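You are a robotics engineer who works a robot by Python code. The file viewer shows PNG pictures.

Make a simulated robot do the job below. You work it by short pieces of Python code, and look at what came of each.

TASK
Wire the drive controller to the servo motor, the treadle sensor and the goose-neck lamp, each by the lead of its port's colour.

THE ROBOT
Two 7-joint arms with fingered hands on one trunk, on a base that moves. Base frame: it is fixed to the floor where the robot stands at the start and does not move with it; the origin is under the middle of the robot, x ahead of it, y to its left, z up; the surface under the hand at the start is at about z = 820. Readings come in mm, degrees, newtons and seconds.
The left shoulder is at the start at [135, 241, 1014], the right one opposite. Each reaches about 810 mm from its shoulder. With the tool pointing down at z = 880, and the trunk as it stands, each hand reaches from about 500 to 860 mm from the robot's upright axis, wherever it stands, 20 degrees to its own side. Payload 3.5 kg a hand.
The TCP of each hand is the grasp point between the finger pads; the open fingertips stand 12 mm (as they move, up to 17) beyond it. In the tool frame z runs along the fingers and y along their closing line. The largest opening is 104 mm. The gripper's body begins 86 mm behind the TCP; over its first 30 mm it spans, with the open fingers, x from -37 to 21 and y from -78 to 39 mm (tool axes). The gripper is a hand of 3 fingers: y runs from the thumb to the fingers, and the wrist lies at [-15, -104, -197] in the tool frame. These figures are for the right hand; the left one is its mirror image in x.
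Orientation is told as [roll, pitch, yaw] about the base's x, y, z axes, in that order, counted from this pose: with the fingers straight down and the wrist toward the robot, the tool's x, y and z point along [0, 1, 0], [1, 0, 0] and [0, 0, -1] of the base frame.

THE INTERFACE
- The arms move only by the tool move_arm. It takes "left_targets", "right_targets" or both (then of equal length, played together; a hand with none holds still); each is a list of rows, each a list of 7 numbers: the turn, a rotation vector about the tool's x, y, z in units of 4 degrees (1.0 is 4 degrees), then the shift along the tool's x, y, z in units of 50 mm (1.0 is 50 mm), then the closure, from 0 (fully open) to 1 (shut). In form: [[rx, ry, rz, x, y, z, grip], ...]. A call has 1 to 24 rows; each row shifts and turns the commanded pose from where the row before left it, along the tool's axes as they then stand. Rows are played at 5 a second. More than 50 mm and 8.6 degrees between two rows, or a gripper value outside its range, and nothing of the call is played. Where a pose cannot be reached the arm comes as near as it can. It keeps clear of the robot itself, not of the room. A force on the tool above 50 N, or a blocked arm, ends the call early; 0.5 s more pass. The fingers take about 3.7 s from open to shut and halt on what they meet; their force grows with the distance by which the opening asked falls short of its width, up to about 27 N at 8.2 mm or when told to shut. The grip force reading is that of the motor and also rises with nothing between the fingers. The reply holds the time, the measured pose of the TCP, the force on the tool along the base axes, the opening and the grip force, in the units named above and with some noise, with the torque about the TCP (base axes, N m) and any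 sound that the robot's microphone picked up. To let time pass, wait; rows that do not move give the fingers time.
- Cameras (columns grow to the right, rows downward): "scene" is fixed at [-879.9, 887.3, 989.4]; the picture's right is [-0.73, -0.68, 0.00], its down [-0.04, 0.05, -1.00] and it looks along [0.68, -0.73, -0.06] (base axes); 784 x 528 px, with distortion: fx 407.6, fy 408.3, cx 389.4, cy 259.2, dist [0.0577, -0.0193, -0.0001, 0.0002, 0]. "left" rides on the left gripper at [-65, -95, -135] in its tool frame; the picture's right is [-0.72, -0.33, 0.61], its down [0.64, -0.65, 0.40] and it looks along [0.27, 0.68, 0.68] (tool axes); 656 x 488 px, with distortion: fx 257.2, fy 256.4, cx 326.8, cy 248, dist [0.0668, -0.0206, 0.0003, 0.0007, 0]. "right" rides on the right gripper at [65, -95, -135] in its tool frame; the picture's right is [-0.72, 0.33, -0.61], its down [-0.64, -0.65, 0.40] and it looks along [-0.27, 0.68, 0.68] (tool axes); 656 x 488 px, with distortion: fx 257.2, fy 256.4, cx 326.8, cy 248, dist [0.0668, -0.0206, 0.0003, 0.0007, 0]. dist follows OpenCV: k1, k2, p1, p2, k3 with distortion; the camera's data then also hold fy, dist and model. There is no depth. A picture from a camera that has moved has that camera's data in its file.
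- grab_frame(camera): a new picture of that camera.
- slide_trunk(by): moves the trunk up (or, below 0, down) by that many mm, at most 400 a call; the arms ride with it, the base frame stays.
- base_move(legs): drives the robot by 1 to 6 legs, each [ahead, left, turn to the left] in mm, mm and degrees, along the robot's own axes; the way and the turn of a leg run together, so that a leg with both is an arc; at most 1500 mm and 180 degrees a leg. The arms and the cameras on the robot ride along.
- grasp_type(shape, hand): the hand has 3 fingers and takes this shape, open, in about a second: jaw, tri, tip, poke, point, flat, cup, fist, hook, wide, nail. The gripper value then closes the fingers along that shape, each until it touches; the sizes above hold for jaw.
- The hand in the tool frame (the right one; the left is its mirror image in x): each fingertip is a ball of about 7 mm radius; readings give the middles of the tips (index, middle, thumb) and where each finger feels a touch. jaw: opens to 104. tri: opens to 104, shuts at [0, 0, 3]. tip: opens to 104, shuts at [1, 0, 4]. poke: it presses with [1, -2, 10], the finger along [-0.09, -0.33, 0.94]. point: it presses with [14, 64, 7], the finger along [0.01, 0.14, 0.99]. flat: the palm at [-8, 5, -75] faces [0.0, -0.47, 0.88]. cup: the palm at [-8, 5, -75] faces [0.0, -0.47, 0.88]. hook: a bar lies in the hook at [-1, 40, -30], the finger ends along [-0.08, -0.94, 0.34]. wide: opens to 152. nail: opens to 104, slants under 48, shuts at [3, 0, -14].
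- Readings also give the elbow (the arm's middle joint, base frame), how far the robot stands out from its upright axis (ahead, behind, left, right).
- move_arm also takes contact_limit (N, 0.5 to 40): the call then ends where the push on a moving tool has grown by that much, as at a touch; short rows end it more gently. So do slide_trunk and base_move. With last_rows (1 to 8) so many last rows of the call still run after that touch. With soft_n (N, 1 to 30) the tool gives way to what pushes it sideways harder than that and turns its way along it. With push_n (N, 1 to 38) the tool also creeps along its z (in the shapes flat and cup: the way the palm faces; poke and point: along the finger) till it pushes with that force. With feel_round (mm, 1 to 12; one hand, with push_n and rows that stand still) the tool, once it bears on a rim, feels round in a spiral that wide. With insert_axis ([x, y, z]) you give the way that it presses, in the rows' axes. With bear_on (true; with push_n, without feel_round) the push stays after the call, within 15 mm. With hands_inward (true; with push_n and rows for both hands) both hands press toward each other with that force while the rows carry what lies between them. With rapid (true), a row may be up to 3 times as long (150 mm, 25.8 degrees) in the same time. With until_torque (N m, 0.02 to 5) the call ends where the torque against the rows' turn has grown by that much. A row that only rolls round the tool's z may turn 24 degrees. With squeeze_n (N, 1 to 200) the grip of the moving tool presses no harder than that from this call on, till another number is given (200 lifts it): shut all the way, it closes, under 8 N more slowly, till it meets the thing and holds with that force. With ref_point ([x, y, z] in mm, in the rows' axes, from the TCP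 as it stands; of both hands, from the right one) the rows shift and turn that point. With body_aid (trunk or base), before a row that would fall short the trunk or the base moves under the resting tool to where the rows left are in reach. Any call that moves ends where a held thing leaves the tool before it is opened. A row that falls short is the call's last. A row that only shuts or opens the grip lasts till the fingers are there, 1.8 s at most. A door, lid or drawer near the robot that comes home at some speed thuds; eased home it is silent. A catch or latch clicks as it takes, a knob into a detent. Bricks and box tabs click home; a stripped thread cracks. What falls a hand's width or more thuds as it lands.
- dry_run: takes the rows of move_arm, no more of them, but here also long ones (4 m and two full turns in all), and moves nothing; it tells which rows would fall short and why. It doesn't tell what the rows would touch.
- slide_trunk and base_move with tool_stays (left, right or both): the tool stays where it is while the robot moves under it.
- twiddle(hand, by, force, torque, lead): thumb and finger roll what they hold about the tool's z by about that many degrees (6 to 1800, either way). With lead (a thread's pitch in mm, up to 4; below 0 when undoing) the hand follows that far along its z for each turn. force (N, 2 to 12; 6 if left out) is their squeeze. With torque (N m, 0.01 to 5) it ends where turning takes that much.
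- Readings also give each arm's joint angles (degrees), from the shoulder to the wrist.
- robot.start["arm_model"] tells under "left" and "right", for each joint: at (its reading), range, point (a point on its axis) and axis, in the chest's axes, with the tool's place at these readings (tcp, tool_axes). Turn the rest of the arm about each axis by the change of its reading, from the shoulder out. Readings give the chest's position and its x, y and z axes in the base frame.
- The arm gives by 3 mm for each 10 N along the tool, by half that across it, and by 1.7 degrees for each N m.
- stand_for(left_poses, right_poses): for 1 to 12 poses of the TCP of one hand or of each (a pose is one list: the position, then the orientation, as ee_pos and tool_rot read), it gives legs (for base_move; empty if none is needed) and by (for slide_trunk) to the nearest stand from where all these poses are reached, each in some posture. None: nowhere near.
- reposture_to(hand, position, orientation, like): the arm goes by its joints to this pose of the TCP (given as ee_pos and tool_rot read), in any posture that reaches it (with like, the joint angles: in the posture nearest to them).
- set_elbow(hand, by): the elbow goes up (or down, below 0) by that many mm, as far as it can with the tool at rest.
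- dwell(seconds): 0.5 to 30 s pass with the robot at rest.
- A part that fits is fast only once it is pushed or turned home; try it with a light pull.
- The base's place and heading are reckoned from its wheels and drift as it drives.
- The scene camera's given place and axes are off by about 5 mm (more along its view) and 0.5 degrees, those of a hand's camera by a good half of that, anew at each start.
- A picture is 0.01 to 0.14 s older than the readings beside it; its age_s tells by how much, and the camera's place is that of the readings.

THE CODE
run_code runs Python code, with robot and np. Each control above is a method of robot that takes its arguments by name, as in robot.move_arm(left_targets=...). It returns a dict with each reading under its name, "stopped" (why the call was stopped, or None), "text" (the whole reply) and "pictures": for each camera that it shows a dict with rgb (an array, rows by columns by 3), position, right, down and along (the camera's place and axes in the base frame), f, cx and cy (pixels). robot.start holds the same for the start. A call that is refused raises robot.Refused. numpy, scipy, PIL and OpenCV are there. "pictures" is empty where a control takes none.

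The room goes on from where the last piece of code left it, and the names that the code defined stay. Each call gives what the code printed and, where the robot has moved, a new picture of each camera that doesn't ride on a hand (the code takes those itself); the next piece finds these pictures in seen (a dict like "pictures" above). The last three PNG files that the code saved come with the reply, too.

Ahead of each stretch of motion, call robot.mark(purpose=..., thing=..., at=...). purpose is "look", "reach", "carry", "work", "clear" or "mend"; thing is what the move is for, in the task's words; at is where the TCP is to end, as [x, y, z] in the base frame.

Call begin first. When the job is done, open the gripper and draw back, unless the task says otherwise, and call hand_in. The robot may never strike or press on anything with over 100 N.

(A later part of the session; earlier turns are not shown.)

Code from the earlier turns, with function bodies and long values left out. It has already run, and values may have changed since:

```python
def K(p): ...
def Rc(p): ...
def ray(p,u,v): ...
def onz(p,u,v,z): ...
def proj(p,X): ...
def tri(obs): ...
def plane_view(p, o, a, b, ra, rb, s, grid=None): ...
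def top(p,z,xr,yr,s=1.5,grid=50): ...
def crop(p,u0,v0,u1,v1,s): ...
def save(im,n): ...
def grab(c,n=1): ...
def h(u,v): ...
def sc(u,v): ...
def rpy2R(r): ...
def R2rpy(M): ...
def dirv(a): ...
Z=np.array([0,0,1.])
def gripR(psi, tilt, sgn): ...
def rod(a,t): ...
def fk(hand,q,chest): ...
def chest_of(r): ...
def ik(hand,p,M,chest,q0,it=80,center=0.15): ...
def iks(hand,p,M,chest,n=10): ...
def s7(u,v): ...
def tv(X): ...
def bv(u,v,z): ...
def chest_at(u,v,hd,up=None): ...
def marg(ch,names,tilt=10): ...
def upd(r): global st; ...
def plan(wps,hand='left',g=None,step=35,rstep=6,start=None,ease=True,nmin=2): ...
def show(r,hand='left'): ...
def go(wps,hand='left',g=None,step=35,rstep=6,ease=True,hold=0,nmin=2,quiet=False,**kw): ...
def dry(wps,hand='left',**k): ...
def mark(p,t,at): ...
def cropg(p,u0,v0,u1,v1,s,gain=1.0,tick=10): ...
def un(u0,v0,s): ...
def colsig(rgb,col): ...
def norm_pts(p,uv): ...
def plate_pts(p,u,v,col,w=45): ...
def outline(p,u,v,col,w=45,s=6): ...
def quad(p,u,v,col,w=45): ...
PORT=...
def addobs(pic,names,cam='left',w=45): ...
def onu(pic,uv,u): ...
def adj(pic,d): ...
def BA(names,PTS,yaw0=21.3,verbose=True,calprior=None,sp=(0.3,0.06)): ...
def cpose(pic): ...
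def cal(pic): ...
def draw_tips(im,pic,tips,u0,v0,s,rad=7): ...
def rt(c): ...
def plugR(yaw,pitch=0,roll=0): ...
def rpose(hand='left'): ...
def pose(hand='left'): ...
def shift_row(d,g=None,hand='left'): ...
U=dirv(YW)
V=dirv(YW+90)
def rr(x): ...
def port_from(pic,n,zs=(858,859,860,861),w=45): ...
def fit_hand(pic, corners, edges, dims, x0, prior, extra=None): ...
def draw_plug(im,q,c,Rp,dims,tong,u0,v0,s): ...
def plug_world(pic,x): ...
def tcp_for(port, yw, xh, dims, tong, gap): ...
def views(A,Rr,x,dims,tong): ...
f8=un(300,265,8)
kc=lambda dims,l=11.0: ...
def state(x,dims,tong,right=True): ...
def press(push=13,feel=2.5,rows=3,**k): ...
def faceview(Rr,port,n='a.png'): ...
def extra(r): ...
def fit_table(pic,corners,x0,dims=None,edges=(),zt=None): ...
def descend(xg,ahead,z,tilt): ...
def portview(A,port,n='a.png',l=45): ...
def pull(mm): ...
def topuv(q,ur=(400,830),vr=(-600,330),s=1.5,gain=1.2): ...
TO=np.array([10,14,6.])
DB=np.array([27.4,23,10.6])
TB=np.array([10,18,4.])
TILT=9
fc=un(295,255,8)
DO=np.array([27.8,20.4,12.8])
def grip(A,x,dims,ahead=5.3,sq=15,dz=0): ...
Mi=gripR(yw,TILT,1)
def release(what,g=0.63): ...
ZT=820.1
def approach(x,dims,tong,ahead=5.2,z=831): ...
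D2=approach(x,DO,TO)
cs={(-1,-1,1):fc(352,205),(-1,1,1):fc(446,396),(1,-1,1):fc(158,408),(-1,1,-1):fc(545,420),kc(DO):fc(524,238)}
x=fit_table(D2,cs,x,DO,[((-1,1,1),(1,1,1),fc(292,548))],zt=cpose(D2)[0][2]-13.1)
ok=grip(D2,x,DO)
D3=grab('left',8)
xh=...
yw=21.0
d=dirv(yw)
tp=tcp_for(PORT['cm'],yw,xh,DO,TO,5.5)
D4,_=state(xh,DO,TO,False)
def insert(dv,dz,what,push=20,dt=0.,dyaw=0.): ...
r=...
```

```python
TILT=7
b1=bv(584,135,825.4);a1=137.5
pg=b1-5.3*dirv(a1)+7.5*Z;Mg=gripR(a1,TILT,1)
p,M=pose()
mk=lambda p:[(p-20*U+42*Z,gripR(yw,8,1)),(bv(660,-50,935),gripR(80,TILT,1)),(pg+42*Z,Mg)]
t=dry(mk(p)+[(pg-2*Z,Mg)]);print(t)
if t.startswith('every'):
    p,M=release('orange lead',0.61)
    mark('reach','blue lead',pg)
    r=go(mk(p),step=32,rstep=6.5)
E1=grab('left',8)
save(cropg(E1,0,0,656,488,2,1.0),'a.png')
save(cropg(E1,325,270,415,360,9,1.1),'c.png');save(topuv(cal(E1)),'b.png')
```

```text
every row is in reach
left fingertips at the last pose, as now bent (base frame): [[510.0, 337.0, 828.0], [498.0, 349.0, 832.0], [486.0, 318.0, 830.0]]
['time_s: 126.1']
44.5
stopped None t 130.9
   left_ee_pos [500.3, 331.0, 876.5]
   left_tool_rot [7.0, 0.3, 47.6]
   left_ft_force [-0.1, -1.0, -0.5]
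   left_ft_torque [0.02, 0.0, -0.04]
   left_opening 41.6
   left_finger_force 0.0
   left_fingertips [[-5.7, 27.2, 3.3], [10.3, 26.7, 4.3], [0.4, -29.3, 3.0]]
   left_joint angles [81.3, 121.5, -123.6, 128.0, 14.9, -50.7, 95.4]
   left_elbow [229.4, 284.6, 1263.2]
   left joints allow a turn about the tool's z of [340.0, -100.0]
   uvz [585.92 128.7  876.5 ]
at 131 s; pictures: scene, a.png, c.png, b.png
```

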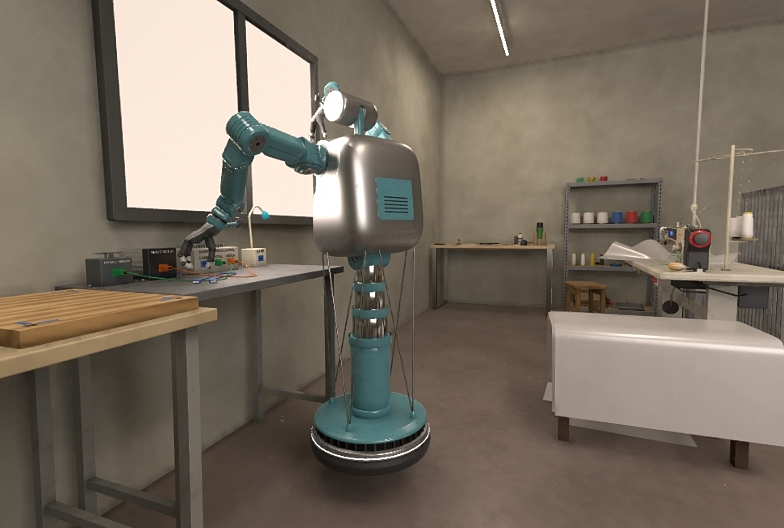

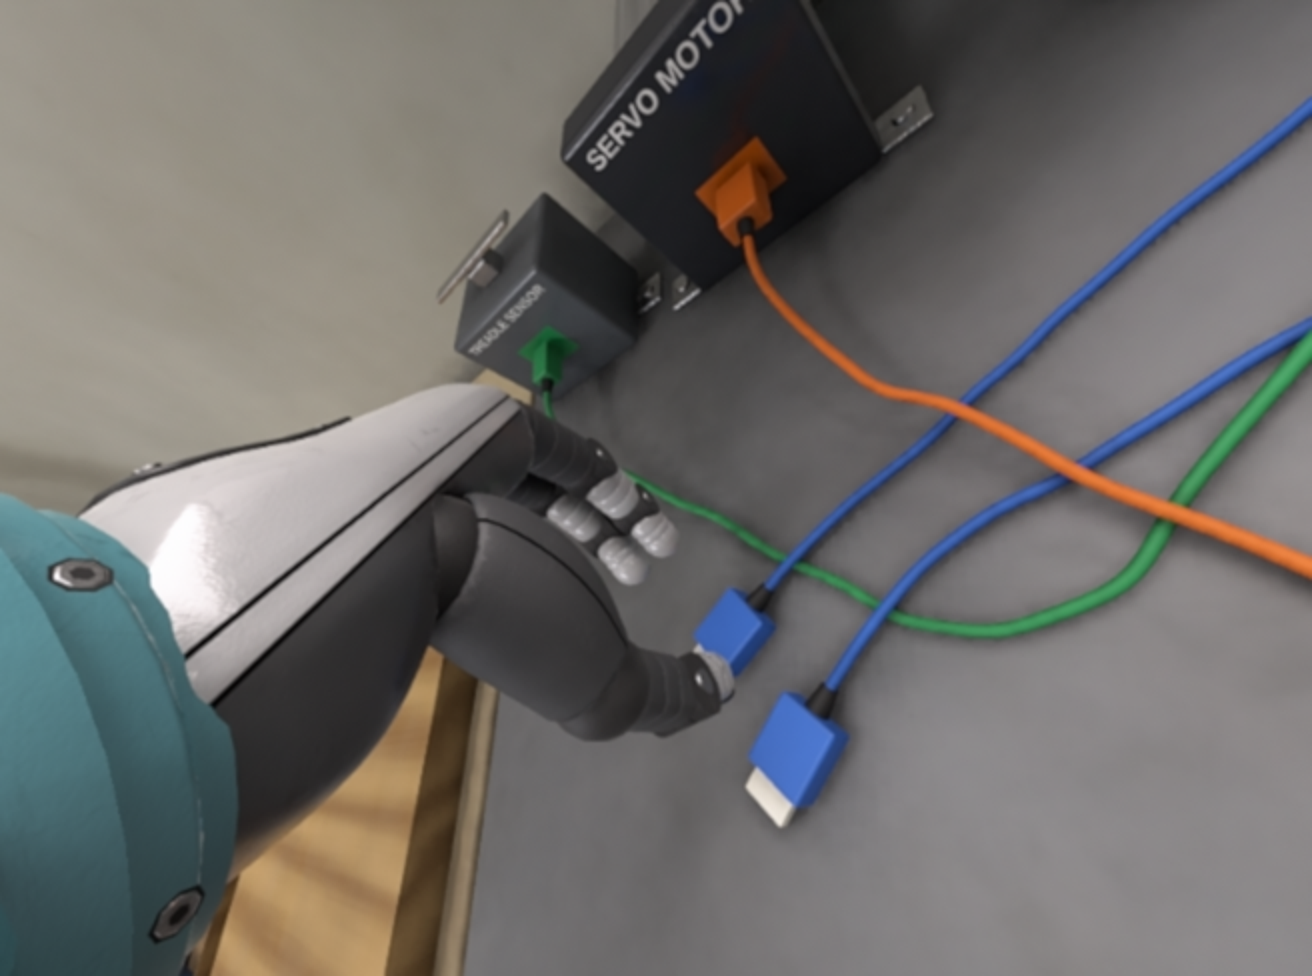

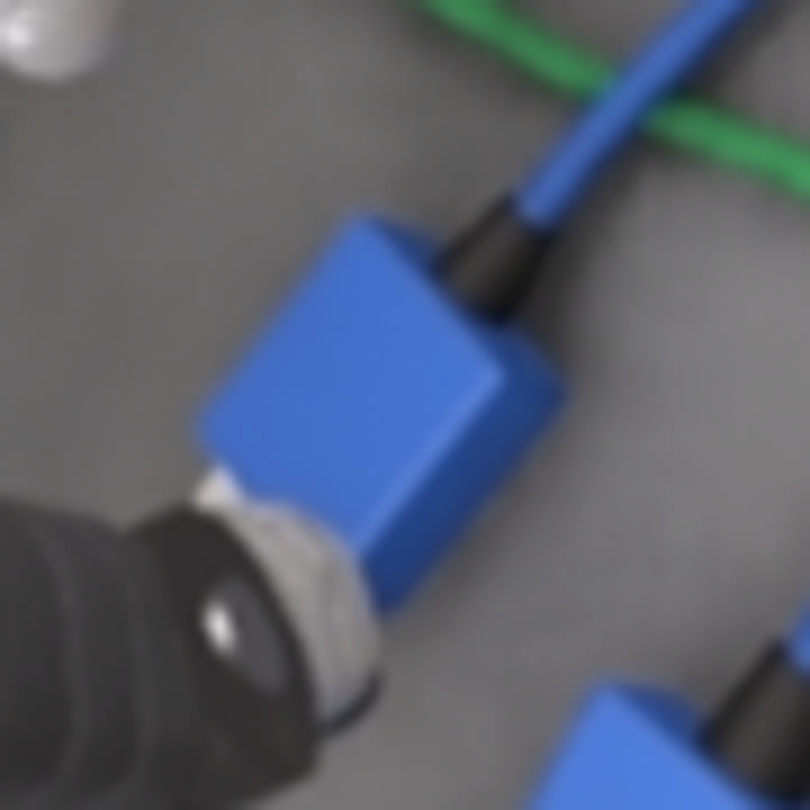

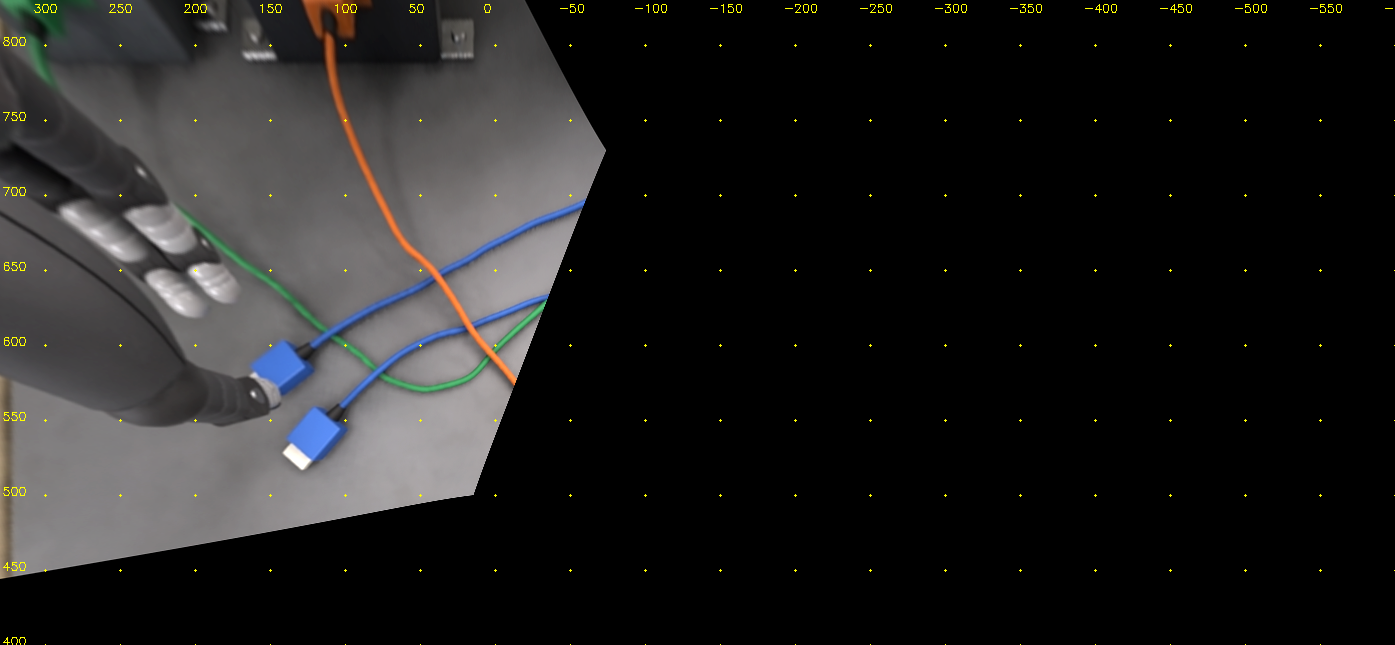

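```python
fb=un(325,270,9)
cs={(-1,-1,1):fb(360,205),(-1,1,1):fb(507,372),(1,-1,1):fb(188,428),(-1,1,-1):fb(574,394),(1,1,-1):fb(393,618)}
ed=[((-1,1,1),(1,1,1),fb(358,556))]
fit_table(E1,cs,[*b1[:2],a1,28,23,10],None,ed);cs[kc(DB)]=fb(537,212)
x=fit_table(E1,cs,[*b1[:2],a1],DB,ed);print(cpose(E1)[0])
for uv in [(788,692),(748,757)]: print('b2 corner',plugR(x[2]).T@(onz(cal(E1),*h(*uv),ZT+10.5)-np.r_[x[:2],ZT]))
for uv in [(715,518),(750,538),(780,557)]: print('green',plugR(x[2]).T@(onz(cal(E1),*h(*uv),ZT+2)-np.r_[x[:2],ZT]))
def descend(xg,ahead,z,tilt,g=0.665):
    pg=np.r_[xg[:2],z]-ahead*dirv(xg[2])-1.0*dirv(xg[2]+90);Mg=gripR(xg[2],tilt,1)
    r=go([(pg+18*Z,Mg)],step=9,rstep=3,ease=False,g=g,quiet=True)
    r=go([(pg,Mg)],step=4,ease=False,contact_limit=3.5)
    A=grab('left',8);print(cpose(A)[0],R2rpy(cpose(A)[1]),'aim',pg)
    return A
E2=approach(x,DB,TB,z=829.5)
```

```text
on table [494.73 340.42 149.    27.71  22.55  10.99] res [-0.08  0.11 -0.14 -0.01  0.16 -0.16  0.16 -0.14 -0.14  0.16  0.05]
on table [494.74 340.64 149.  ] res [-0.26  0.14 -0.03  0.36  0.25 -0.47 -0.02  0.13 -0.08  0.15 -0.16 -0.6   0.36]
[499.53 330.48 876.55]
b2 corner [-3.78 36.16 10.5 ]
b2 corner [24.05 40.06 10.5 ]
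green [-28.16 -48.26   2.  ]
green [-32.96 -24.51   2.  ]
green [-35.94  -6.35   2.  ]
stopped stopped in row 5 (left hand): the force on the tool changed by as much as was asked; the commanded pose now lies on the row's line, as far along as the tool got t 133.8
   left_ee_pos [498.9, 338.5, 833.1]
   left_tool_rot [7.2, 0.0, 59.1]
   left_ft_force [-1.2, 0.4, 1.4]
   left_ft_torque [0.01, -0.01, -0.05]
   left_opening 32.7
   left_finger_force 0.0
   left_fingertips [[-6.2, 24.2, 4.5], [11.3, 23.4, 4.4], [0.8, -24.7, 3.4]]
   left_touch [[-10.1, 26.4, 12.4], None, None]
   left_joint angles [77.8, 109.3, -128.8, 121.4, 12.3, -56.7, 116.8]
   left_elbow [291.0, 302.3, 1250.3]
   left joints allow a turn about the tool's z of [350.0, -80.0]
   uvz [587.31 136.2  833.1 ]
  * stopped in row 5 (left hand) the force on the tool changed by as much as was asked; the commanded pose now lies on the row's line, as far along as the tool got
[498.46 339.29 833.19] [ 7.31  0.05 59.01] aim [499.71 338.82 829.5 ]
[ 3.88  0.75 -7.79]
at 134 s; pictures: scene, b.png
```

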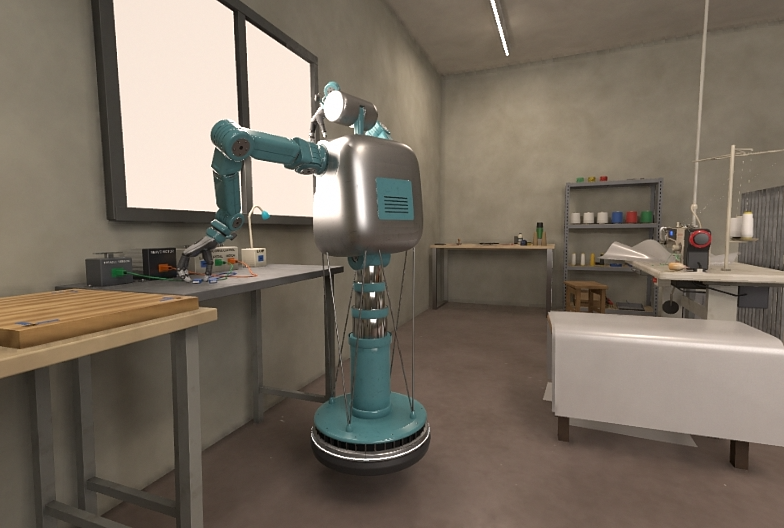

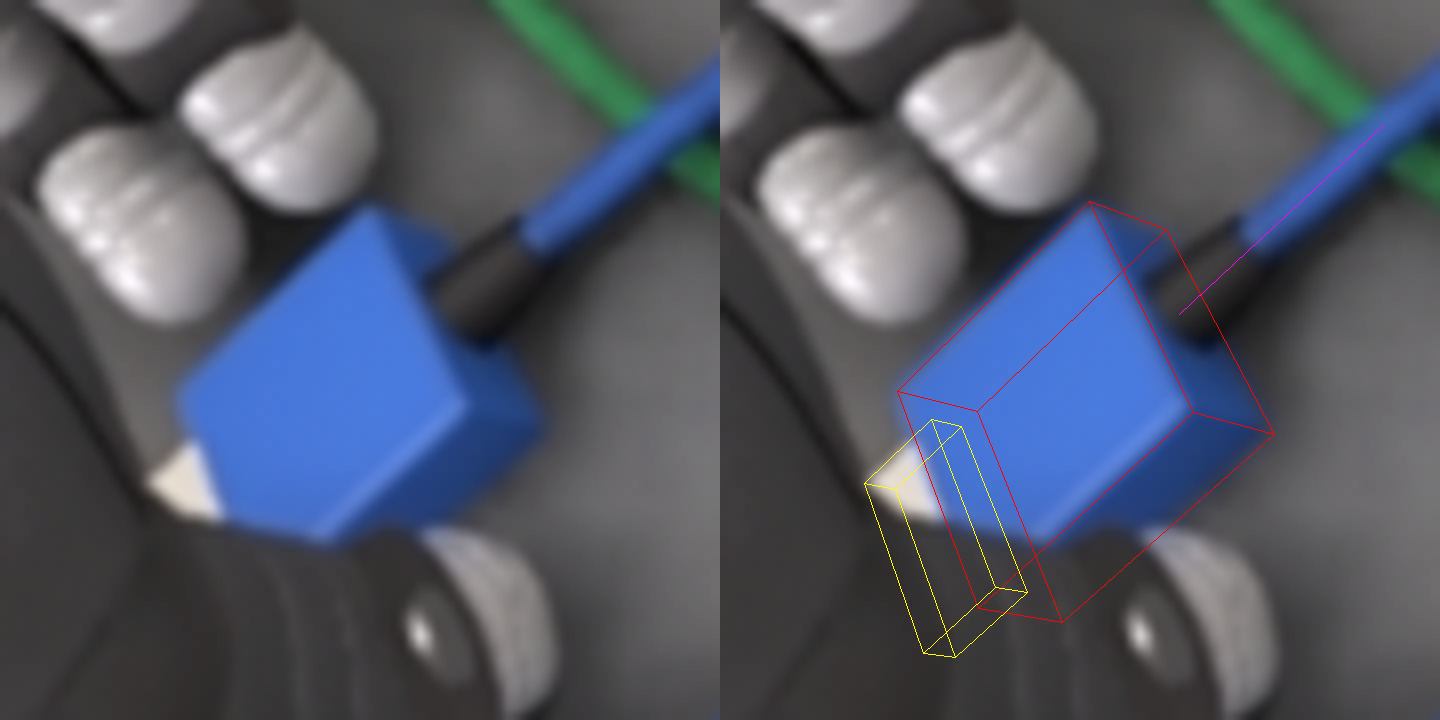

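```python
cs={(-1,-1,1):fc(371,197),(-1,1,1):fc(470,404),(1,-1,1):fc(170,392),(-1,1,-1):fc(551,426)};ed=[((-1,1,1),(1,1,1),fc(328,537))]
fit_table(E2,cs,[*x,28,23,11],None,ed,zt=820.3)
DB=np.array([28,22.6,11.0]);cs[kc(DB)]=fc(538,236)
x=fit_table(E2,cs,x,DB,ed,zt=820.3)
ok=grip(E2,x,DB,ahead=5.2,dz=-0.6)
E3,_=state(np.array([5.2,.5,-7.2,0,0,0]),DB,TB,False);print(ok)
```

```text
on table [494.74 341.19 148.77  28.44  22.7   10.43] res [-0.14 -0.    0.24  0.04  0.05  0.05 -0.02  0.07 -0.21]
on table [494.71 340.82 148.88] res [-0.56  0.24 -0.19  0.23 -0.04  0.06  0.11  0.41  0.77 -0.76 -0.31]
plug from tcp [ 4.    0.62 -7.59]
stopped None t 135.4
   left_ee_pos [499.0, 338.1, 833.5]
   left_tool_rot [7.2, 0.1, 59.0]
   left_ft_force [0.7, 0.3, 0.0]
   left_mean force [0.45, 0.58, 0.83]
   left_ft_torque [0.0, -0.03, -0.01]
   left_opening 17.8
   left_finger_force 15.0
   left_fingertips [[-6.1, 15.2, 3.9], [10.1, 16.4, 3.5], [-0.3, -17.3, 3.3]]
   left_touch [[-5.7, 11.1, 3.8], [10.0, 10.6, 4.3], [0.5, -12.3, 2.7]]
   left_joint angles [77.8, 109.1, -128.9, 121.5, 12.4, -56.9, 117.0]
   left_elbow [293.3, 302.2, 1250.8]
   left joints allow a turn about the tool's z of [350.0, -80.0]
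   uvz [587.26 135.79 833.5 ]
  * right_mean force [0.27, 0.06, -0.07]
tcp [587.45 135.88 833.63] tip [569.09 158.63 826.53] F uvz [0.63 0.38 0.83]
True
at 135 s; pictures: scene, b.png
```

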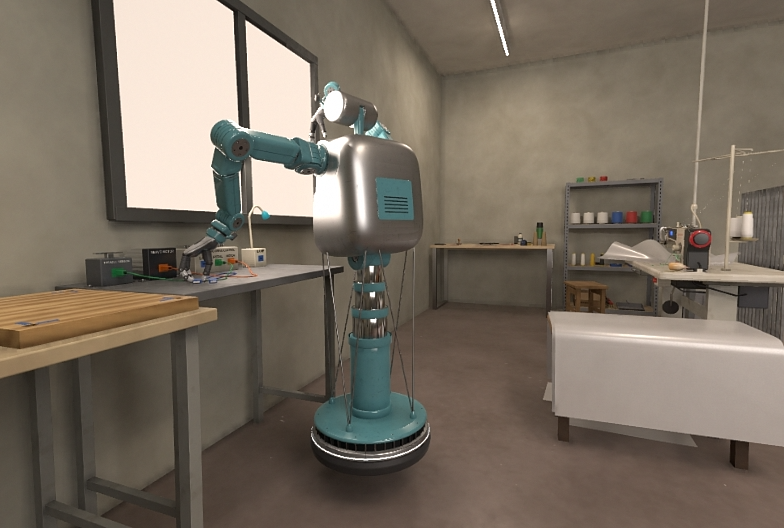

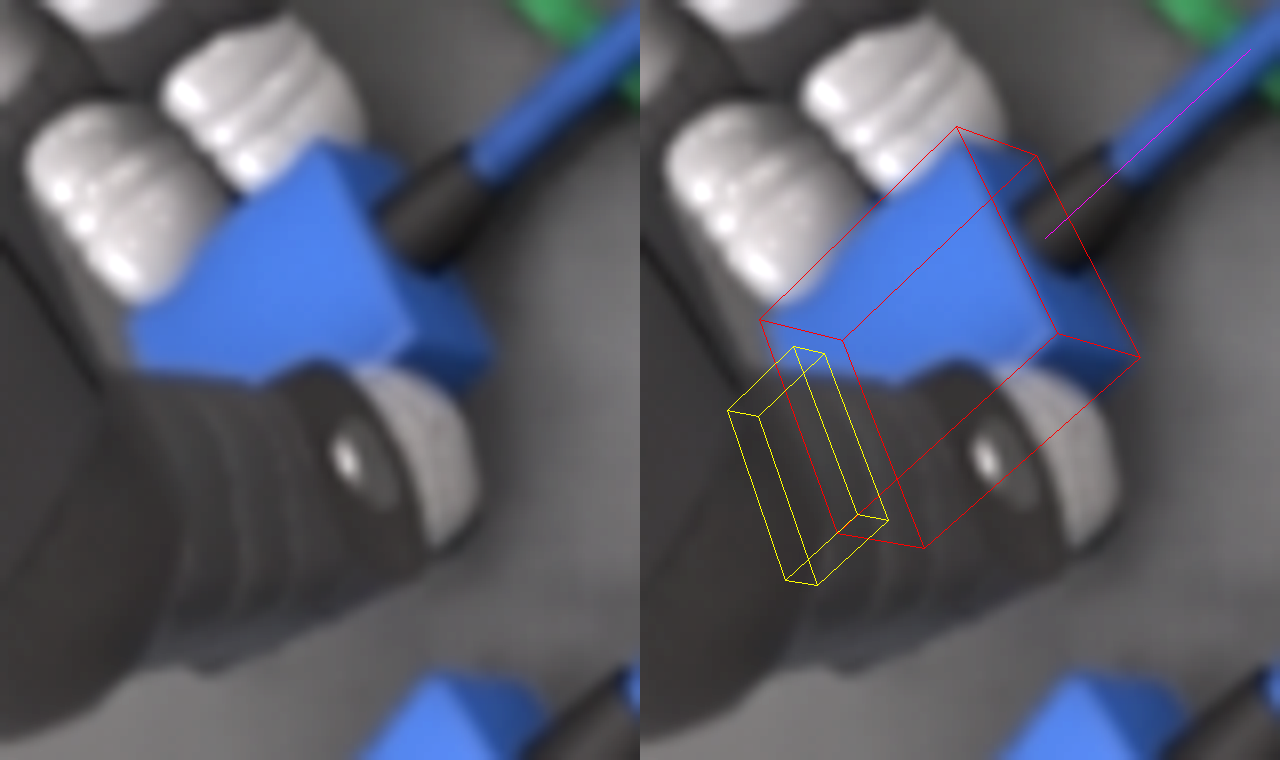

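```python
PORT['lamp']=bv(792.8,-421.5,858.3);Mi=gripR(yw,TILT+1,1)
p,M=pose();tgt=PORT['lamp']-86*U+55*Z-10*V
wps=[(p+60*Z-5*V,M),(bv(615,50,985),gripR(110,TILT,1)),(bv(665,-190,985),gripR(35,TILT,1))]
t=dry(wps+[(tgt,Mi),(PORT['lamp']-8*U+7*Z,Mi)]);print(t)
if t.startswith('every'):
    mark('carry','blue lead to the goose-neck lamp',PORT['lamp']-34*U+8*Z)
    r=go(wps,step=26,rstep=6.5)
E4=grab('left',6)
save(cropg(E4,0,0,656,488,2,1.1),'a.png');save(topuv(cal(E4)),'b.png');save(cropg(grab('scene',6),130,210,290,295,9,1.2),'c.png')
```

```text
every row is in reach
left fingertips at the last pose, as now bent (base frame): [[887.0, -126.0, 862.0], [902.0, -121.0, 864.0], [881.0, -94.0, 863.0]]
stopped None t 140.3
   left_ee_pos [690.7, 62.8, 986.0]
   left_tool_rot [6.8, -0.2, -54.8]
   left_ft_force [0.1, 0.5, -0.5]
   left_ft_torque [0.03, -0.01, 0.01]
   left_opening 16.2
   left_finger_force 15.0
   left_fingertips [[-7.0, 15.4, 4.4], [11.6, 15.9, 3.4], [-0.3, -17.3, 3.3]]
   left_touch [[-6.6, 11.1, 3.9], [12.1, 10.4, 3.7], [0.2, -11.3, 3.0]]
   left_joint angles [19.1, 89.0, -26.1, 126.8, 85.1, -42.9, -16.9]
   left_elbow [401.1, 303.2, 1234.0]
   left joints allow a turn about the tool's z of [190.0, -50.0]
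   uvz [ 667.   -190.06  986.  ]
at 147 s; pictures: scene, a.png, b.png, c.png
```

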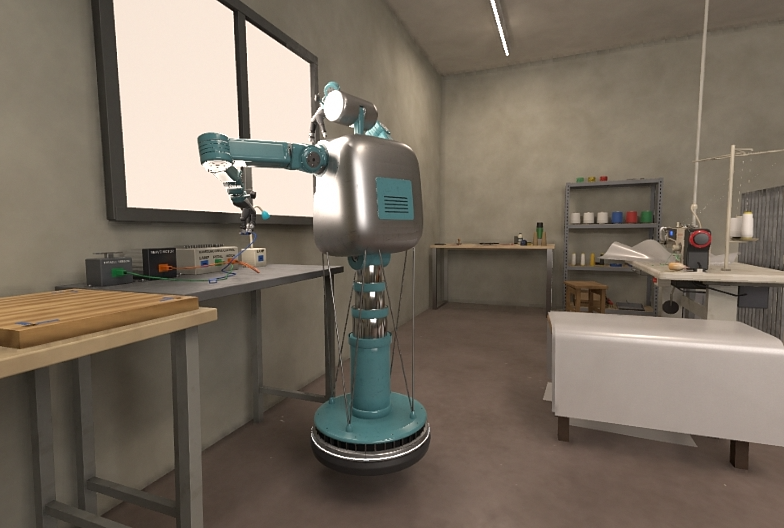

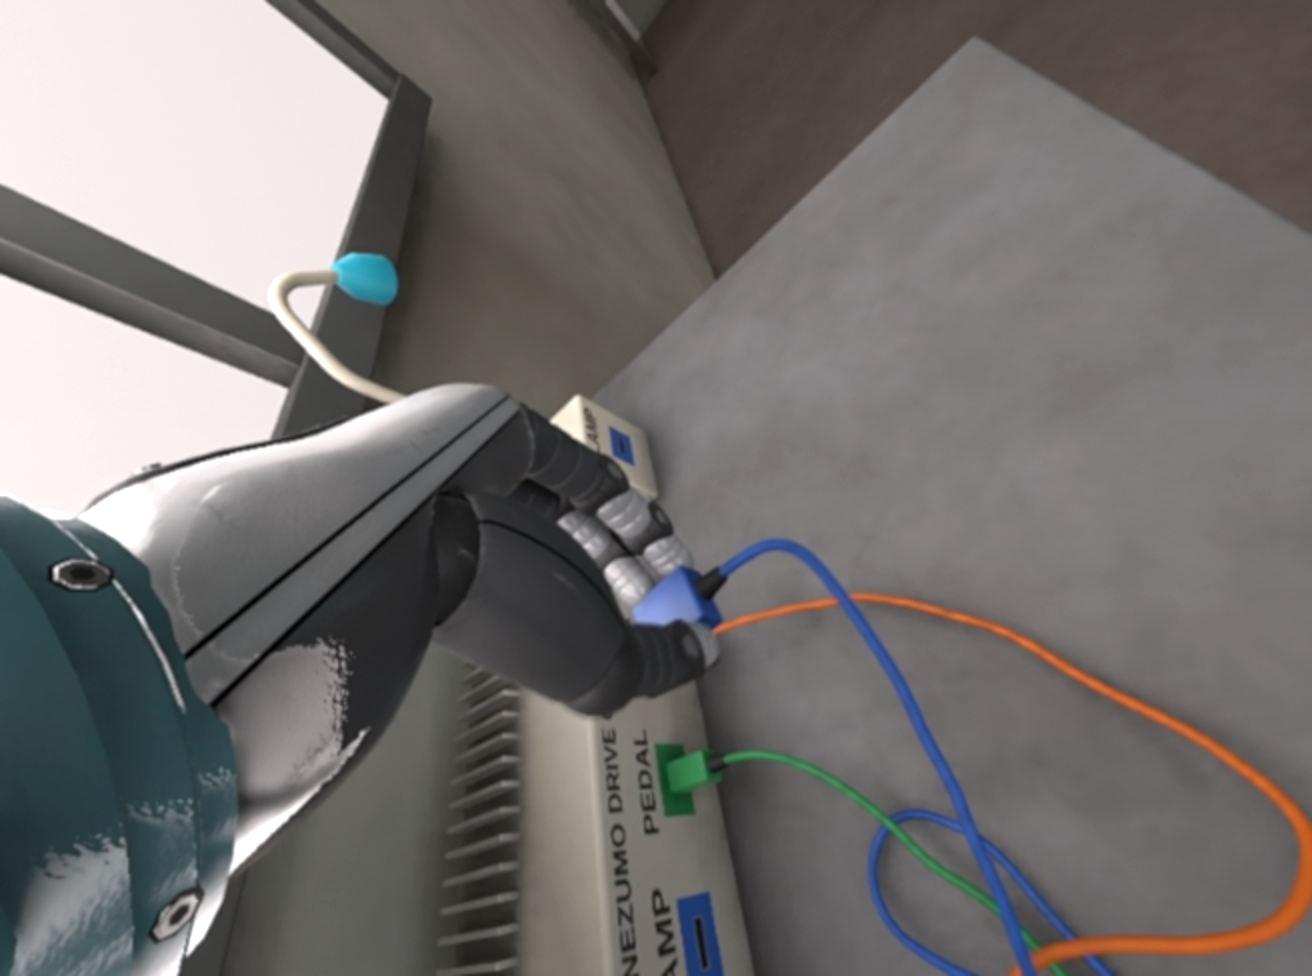

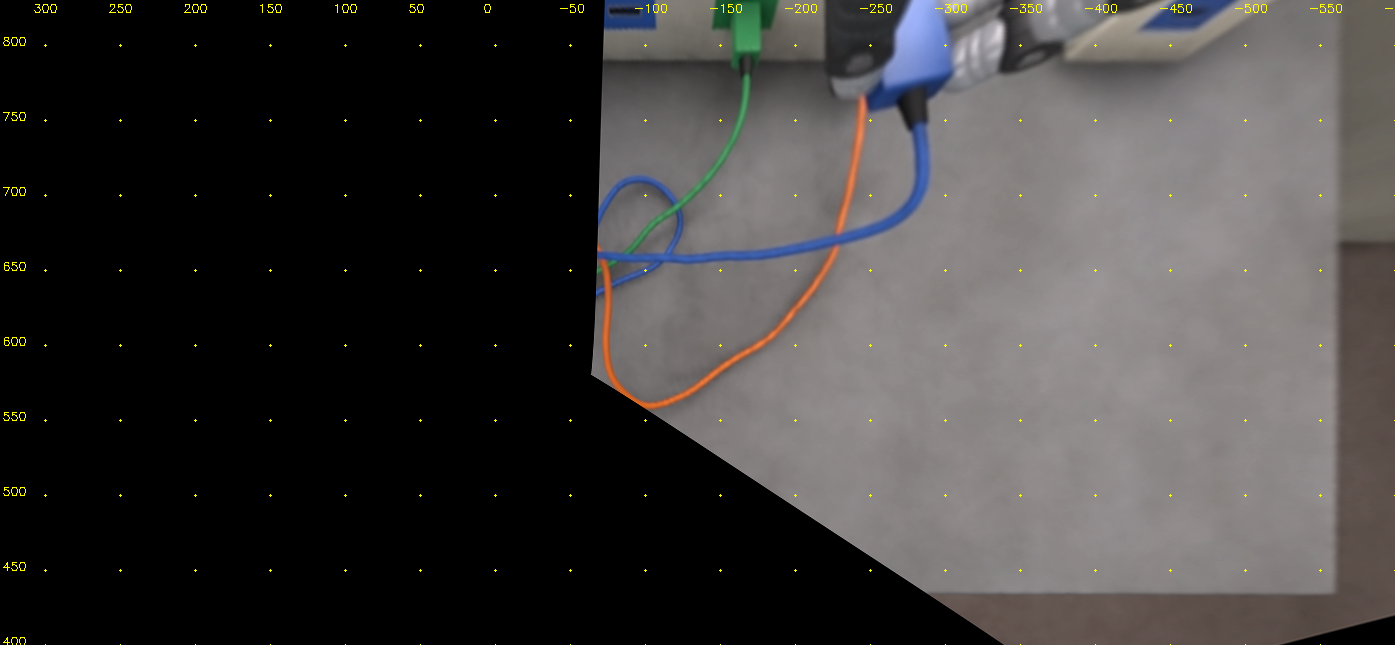

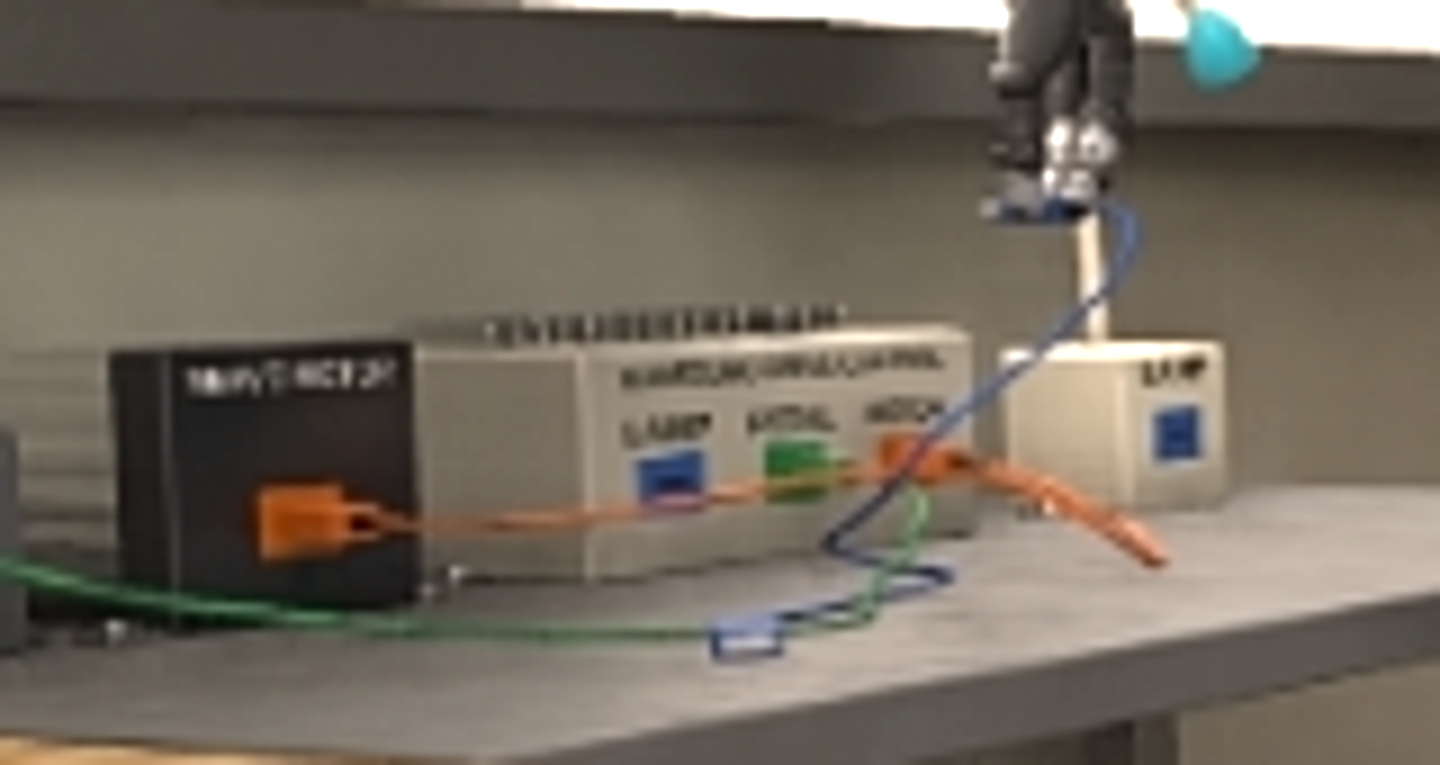

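```python
r=go([(bv(685,-320,975),Mi)],step=20,hold=0,quiet=True);print(r['left_ft_force'])
if np.linalg.norm(r['left_ft_force'])<2.2 and not r['stopped']:
    r=go([(bv(700,-400,945),Mi),(tgt,Mi)],step=18,hold=2)
E5=grab('left',5);print(tv(cpose(E5)[0]),R2rpy(cpose(E5)[1]))
save(cropg(E5,0,0,656,488,2,1.1),'a.png');save(cropg(grab('scene',2),100,225,300,295,7,1.2),'c.png')
views(E5,None,np.array([5.2,1.1,-7.4,0,0,0]),DB,TB)
```

```text
[-0.1, -0.1, -1.4]
stopped None t 157.9
   left_ee_pos [814.0, -148.9, 914.7]
   left_tool_rot [8.1, 0.1, -69.0]
   left_ft_force [0.7, 0.4, 0.1]
   left_mean force [-0.08, -0.04, 0.05]
   left_ft_torque [-0.02, 0.0, 0.02]
   left_opening 16.2
   left_finger_force 15.1
   left_fingertips [[-6.4, 14.7, 4.2], [11.3, 16.6, 3.6], [-0.3, -17.3, 3.3]]
   left_touch [[-5.6, 10.8, 4.2], [11.0, 11.0, 3.8], [0.0, -12.3, 3.7]]
   left_joint angles [49.5, 30.6, -47.1, 93.1, 59.2, -66.9, -25.8]
   left_elbow [561.9, 128.9, 1064.4]
   left joints allow a turn about the tool's z of [100.0, -140.0]
   uvz [ 705.82 -431.95  914.7 ]
  * right_mean force [0.11, -0.23, 0.26]
[ 707.93 -430.94  913.6 ] [  8.07   0.16 -68.99]
at 158 s; pictures: scene, a.png, c.png, b.png
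```

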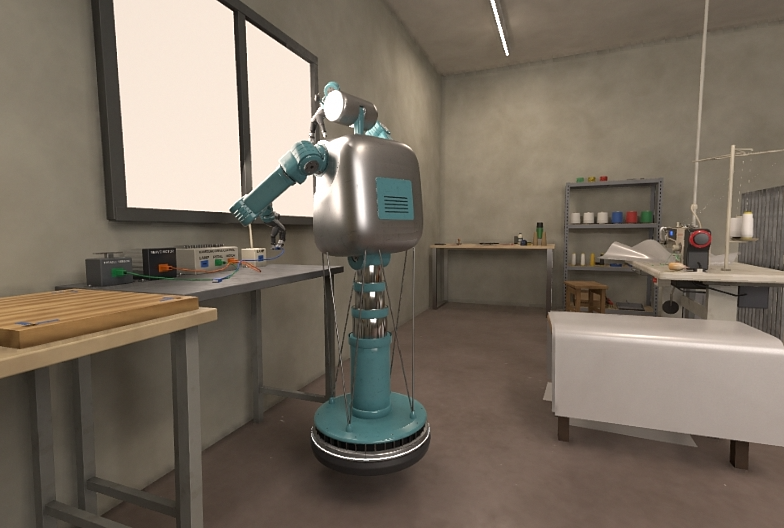

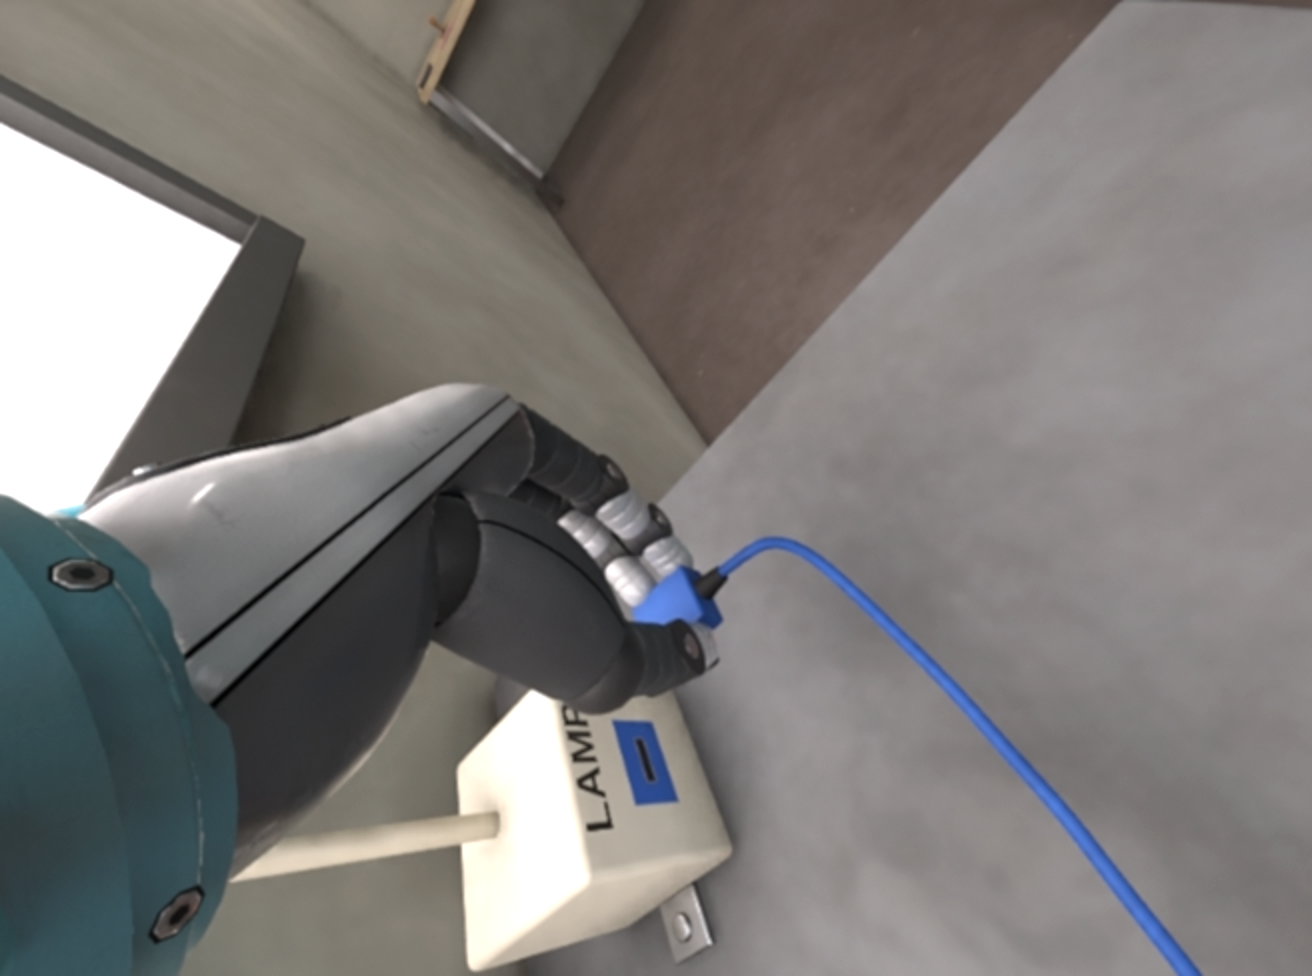

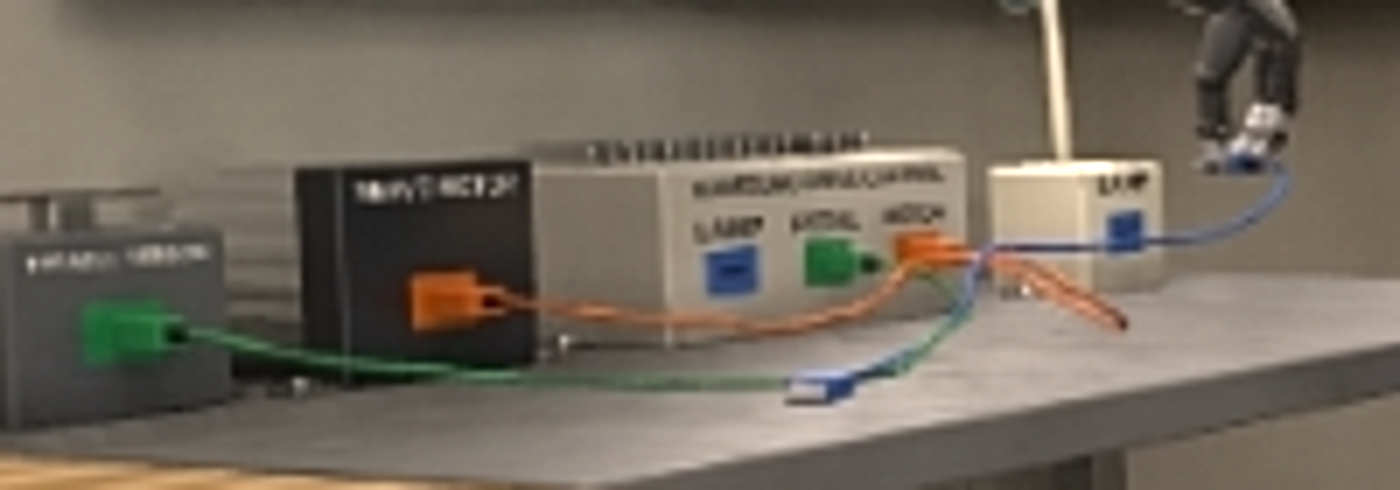

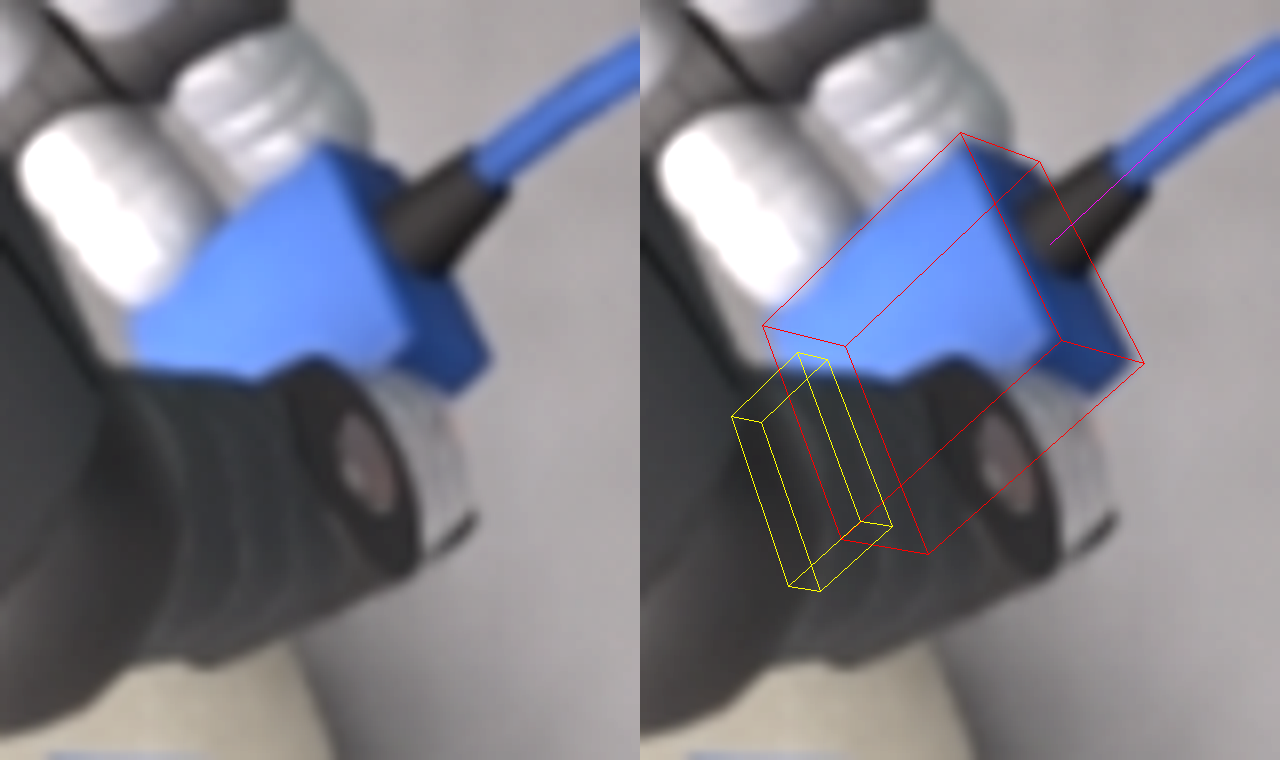

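```python
DB=np.array([28,22.4,10.8])
xh=fit_hand(E5,{(-1,-1,1):f8(322,135),(-1,1,1):f8(416,338),(-1,1,-1):f8(498,360),(1,-1,1):f8(121,319),kc(DB):f8(490,168)},[],DB,[5.2,.7,-7.7,-.5,0,0],[1.5,.7,.7,1.5,1.5,1.5])
ce=port_from(E5,'lamp',zs=(857,858,859,860),w=32)
PORT['lamp']=onz(cal(E5),*ce,858.2);print(tv(PORT['lamp']))
xa=xh*[1,1,1,1,0,.5]+[0,0,0,0,-1,0]
tp=tcp_for(PORT['lamp']+0.3*Z,yw,xa,DB,TB,5.5);print(tv(tp[0]))
r=go([tp],step=14,hold=2)
E6,_=state(xh,DB,TB,False);portview(E6,PORT['lamp'],l=60)
RE=grab('right',6);save(cropg(RE,50,225,140,315,9,1.2),'c.png')
```

```text
in hand [ 5.78  0.31 -7.86 -0.89  0.02  0.26] sd [0.35 0.39 0.52 0.52 0.81 0.92] res [-0.86 -0.84 -0.14  0.37 -0.25  0.79  0.13  0.54  1.15 -0.81]
lamp 857 [ 793.63 -420.18   21.22   36.25   25.56] 0.11
lamp 858 [ 792.7  -419.72   21.22   36.05   25.42] 0.11
lamp 859 [ 791.77 -419.26   21.22   35.85   25.28] 0.11
lamp 860 [ 790.84 -418.8    21.22   35.66   25.14] 0.11
[ 792.61 -419.74  858.2 ]
[ 757.2  -420.06  866.25]
stopped None t 160.1
   left_ee_pos [856.5, -121.2, 866.4]
   left_tool_rot [8.0, -0.3, -68.0]
   left_ft_force [-0.3, 0.3, -0.7]
   left_mean force [-0.1, 0.37, -0.08]
   left_ft_torque [-0.01, 0.01, 0.0]
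   left_opening 16.2
   left_finger_force 14.9
   left_fingertips [[-6.4, 14.7, 4.2], [11.3, 16.6, 3.6], [-0.3, -17.3, 3.3]]
   left_touch [[-5.9, 11.2, 5.6], [11.1, 11.5, 4.4], [0.1, -11.8, 2.6]]
   left_joint angles [49.7, 27.8, -46.4, 76.3, 63.6, -59.8, -39.5]
   left_elbow [564.6, 113.6, 1058.8]
   left joints allow a turn about the tool's z of [50.0, -170.0]
   uvz [ 755.44 -421.41  866.4 ]
  * right_mean force [-0.1, 0.02, -0.2]
tcp [ 756.78 -421.18  865.53] tip [ 786.67 -420.84  858.16] F uvz [ 0.04  0.38 -0.08]
at 160 s; pictures: scene, b.png, a.png, c.png
```

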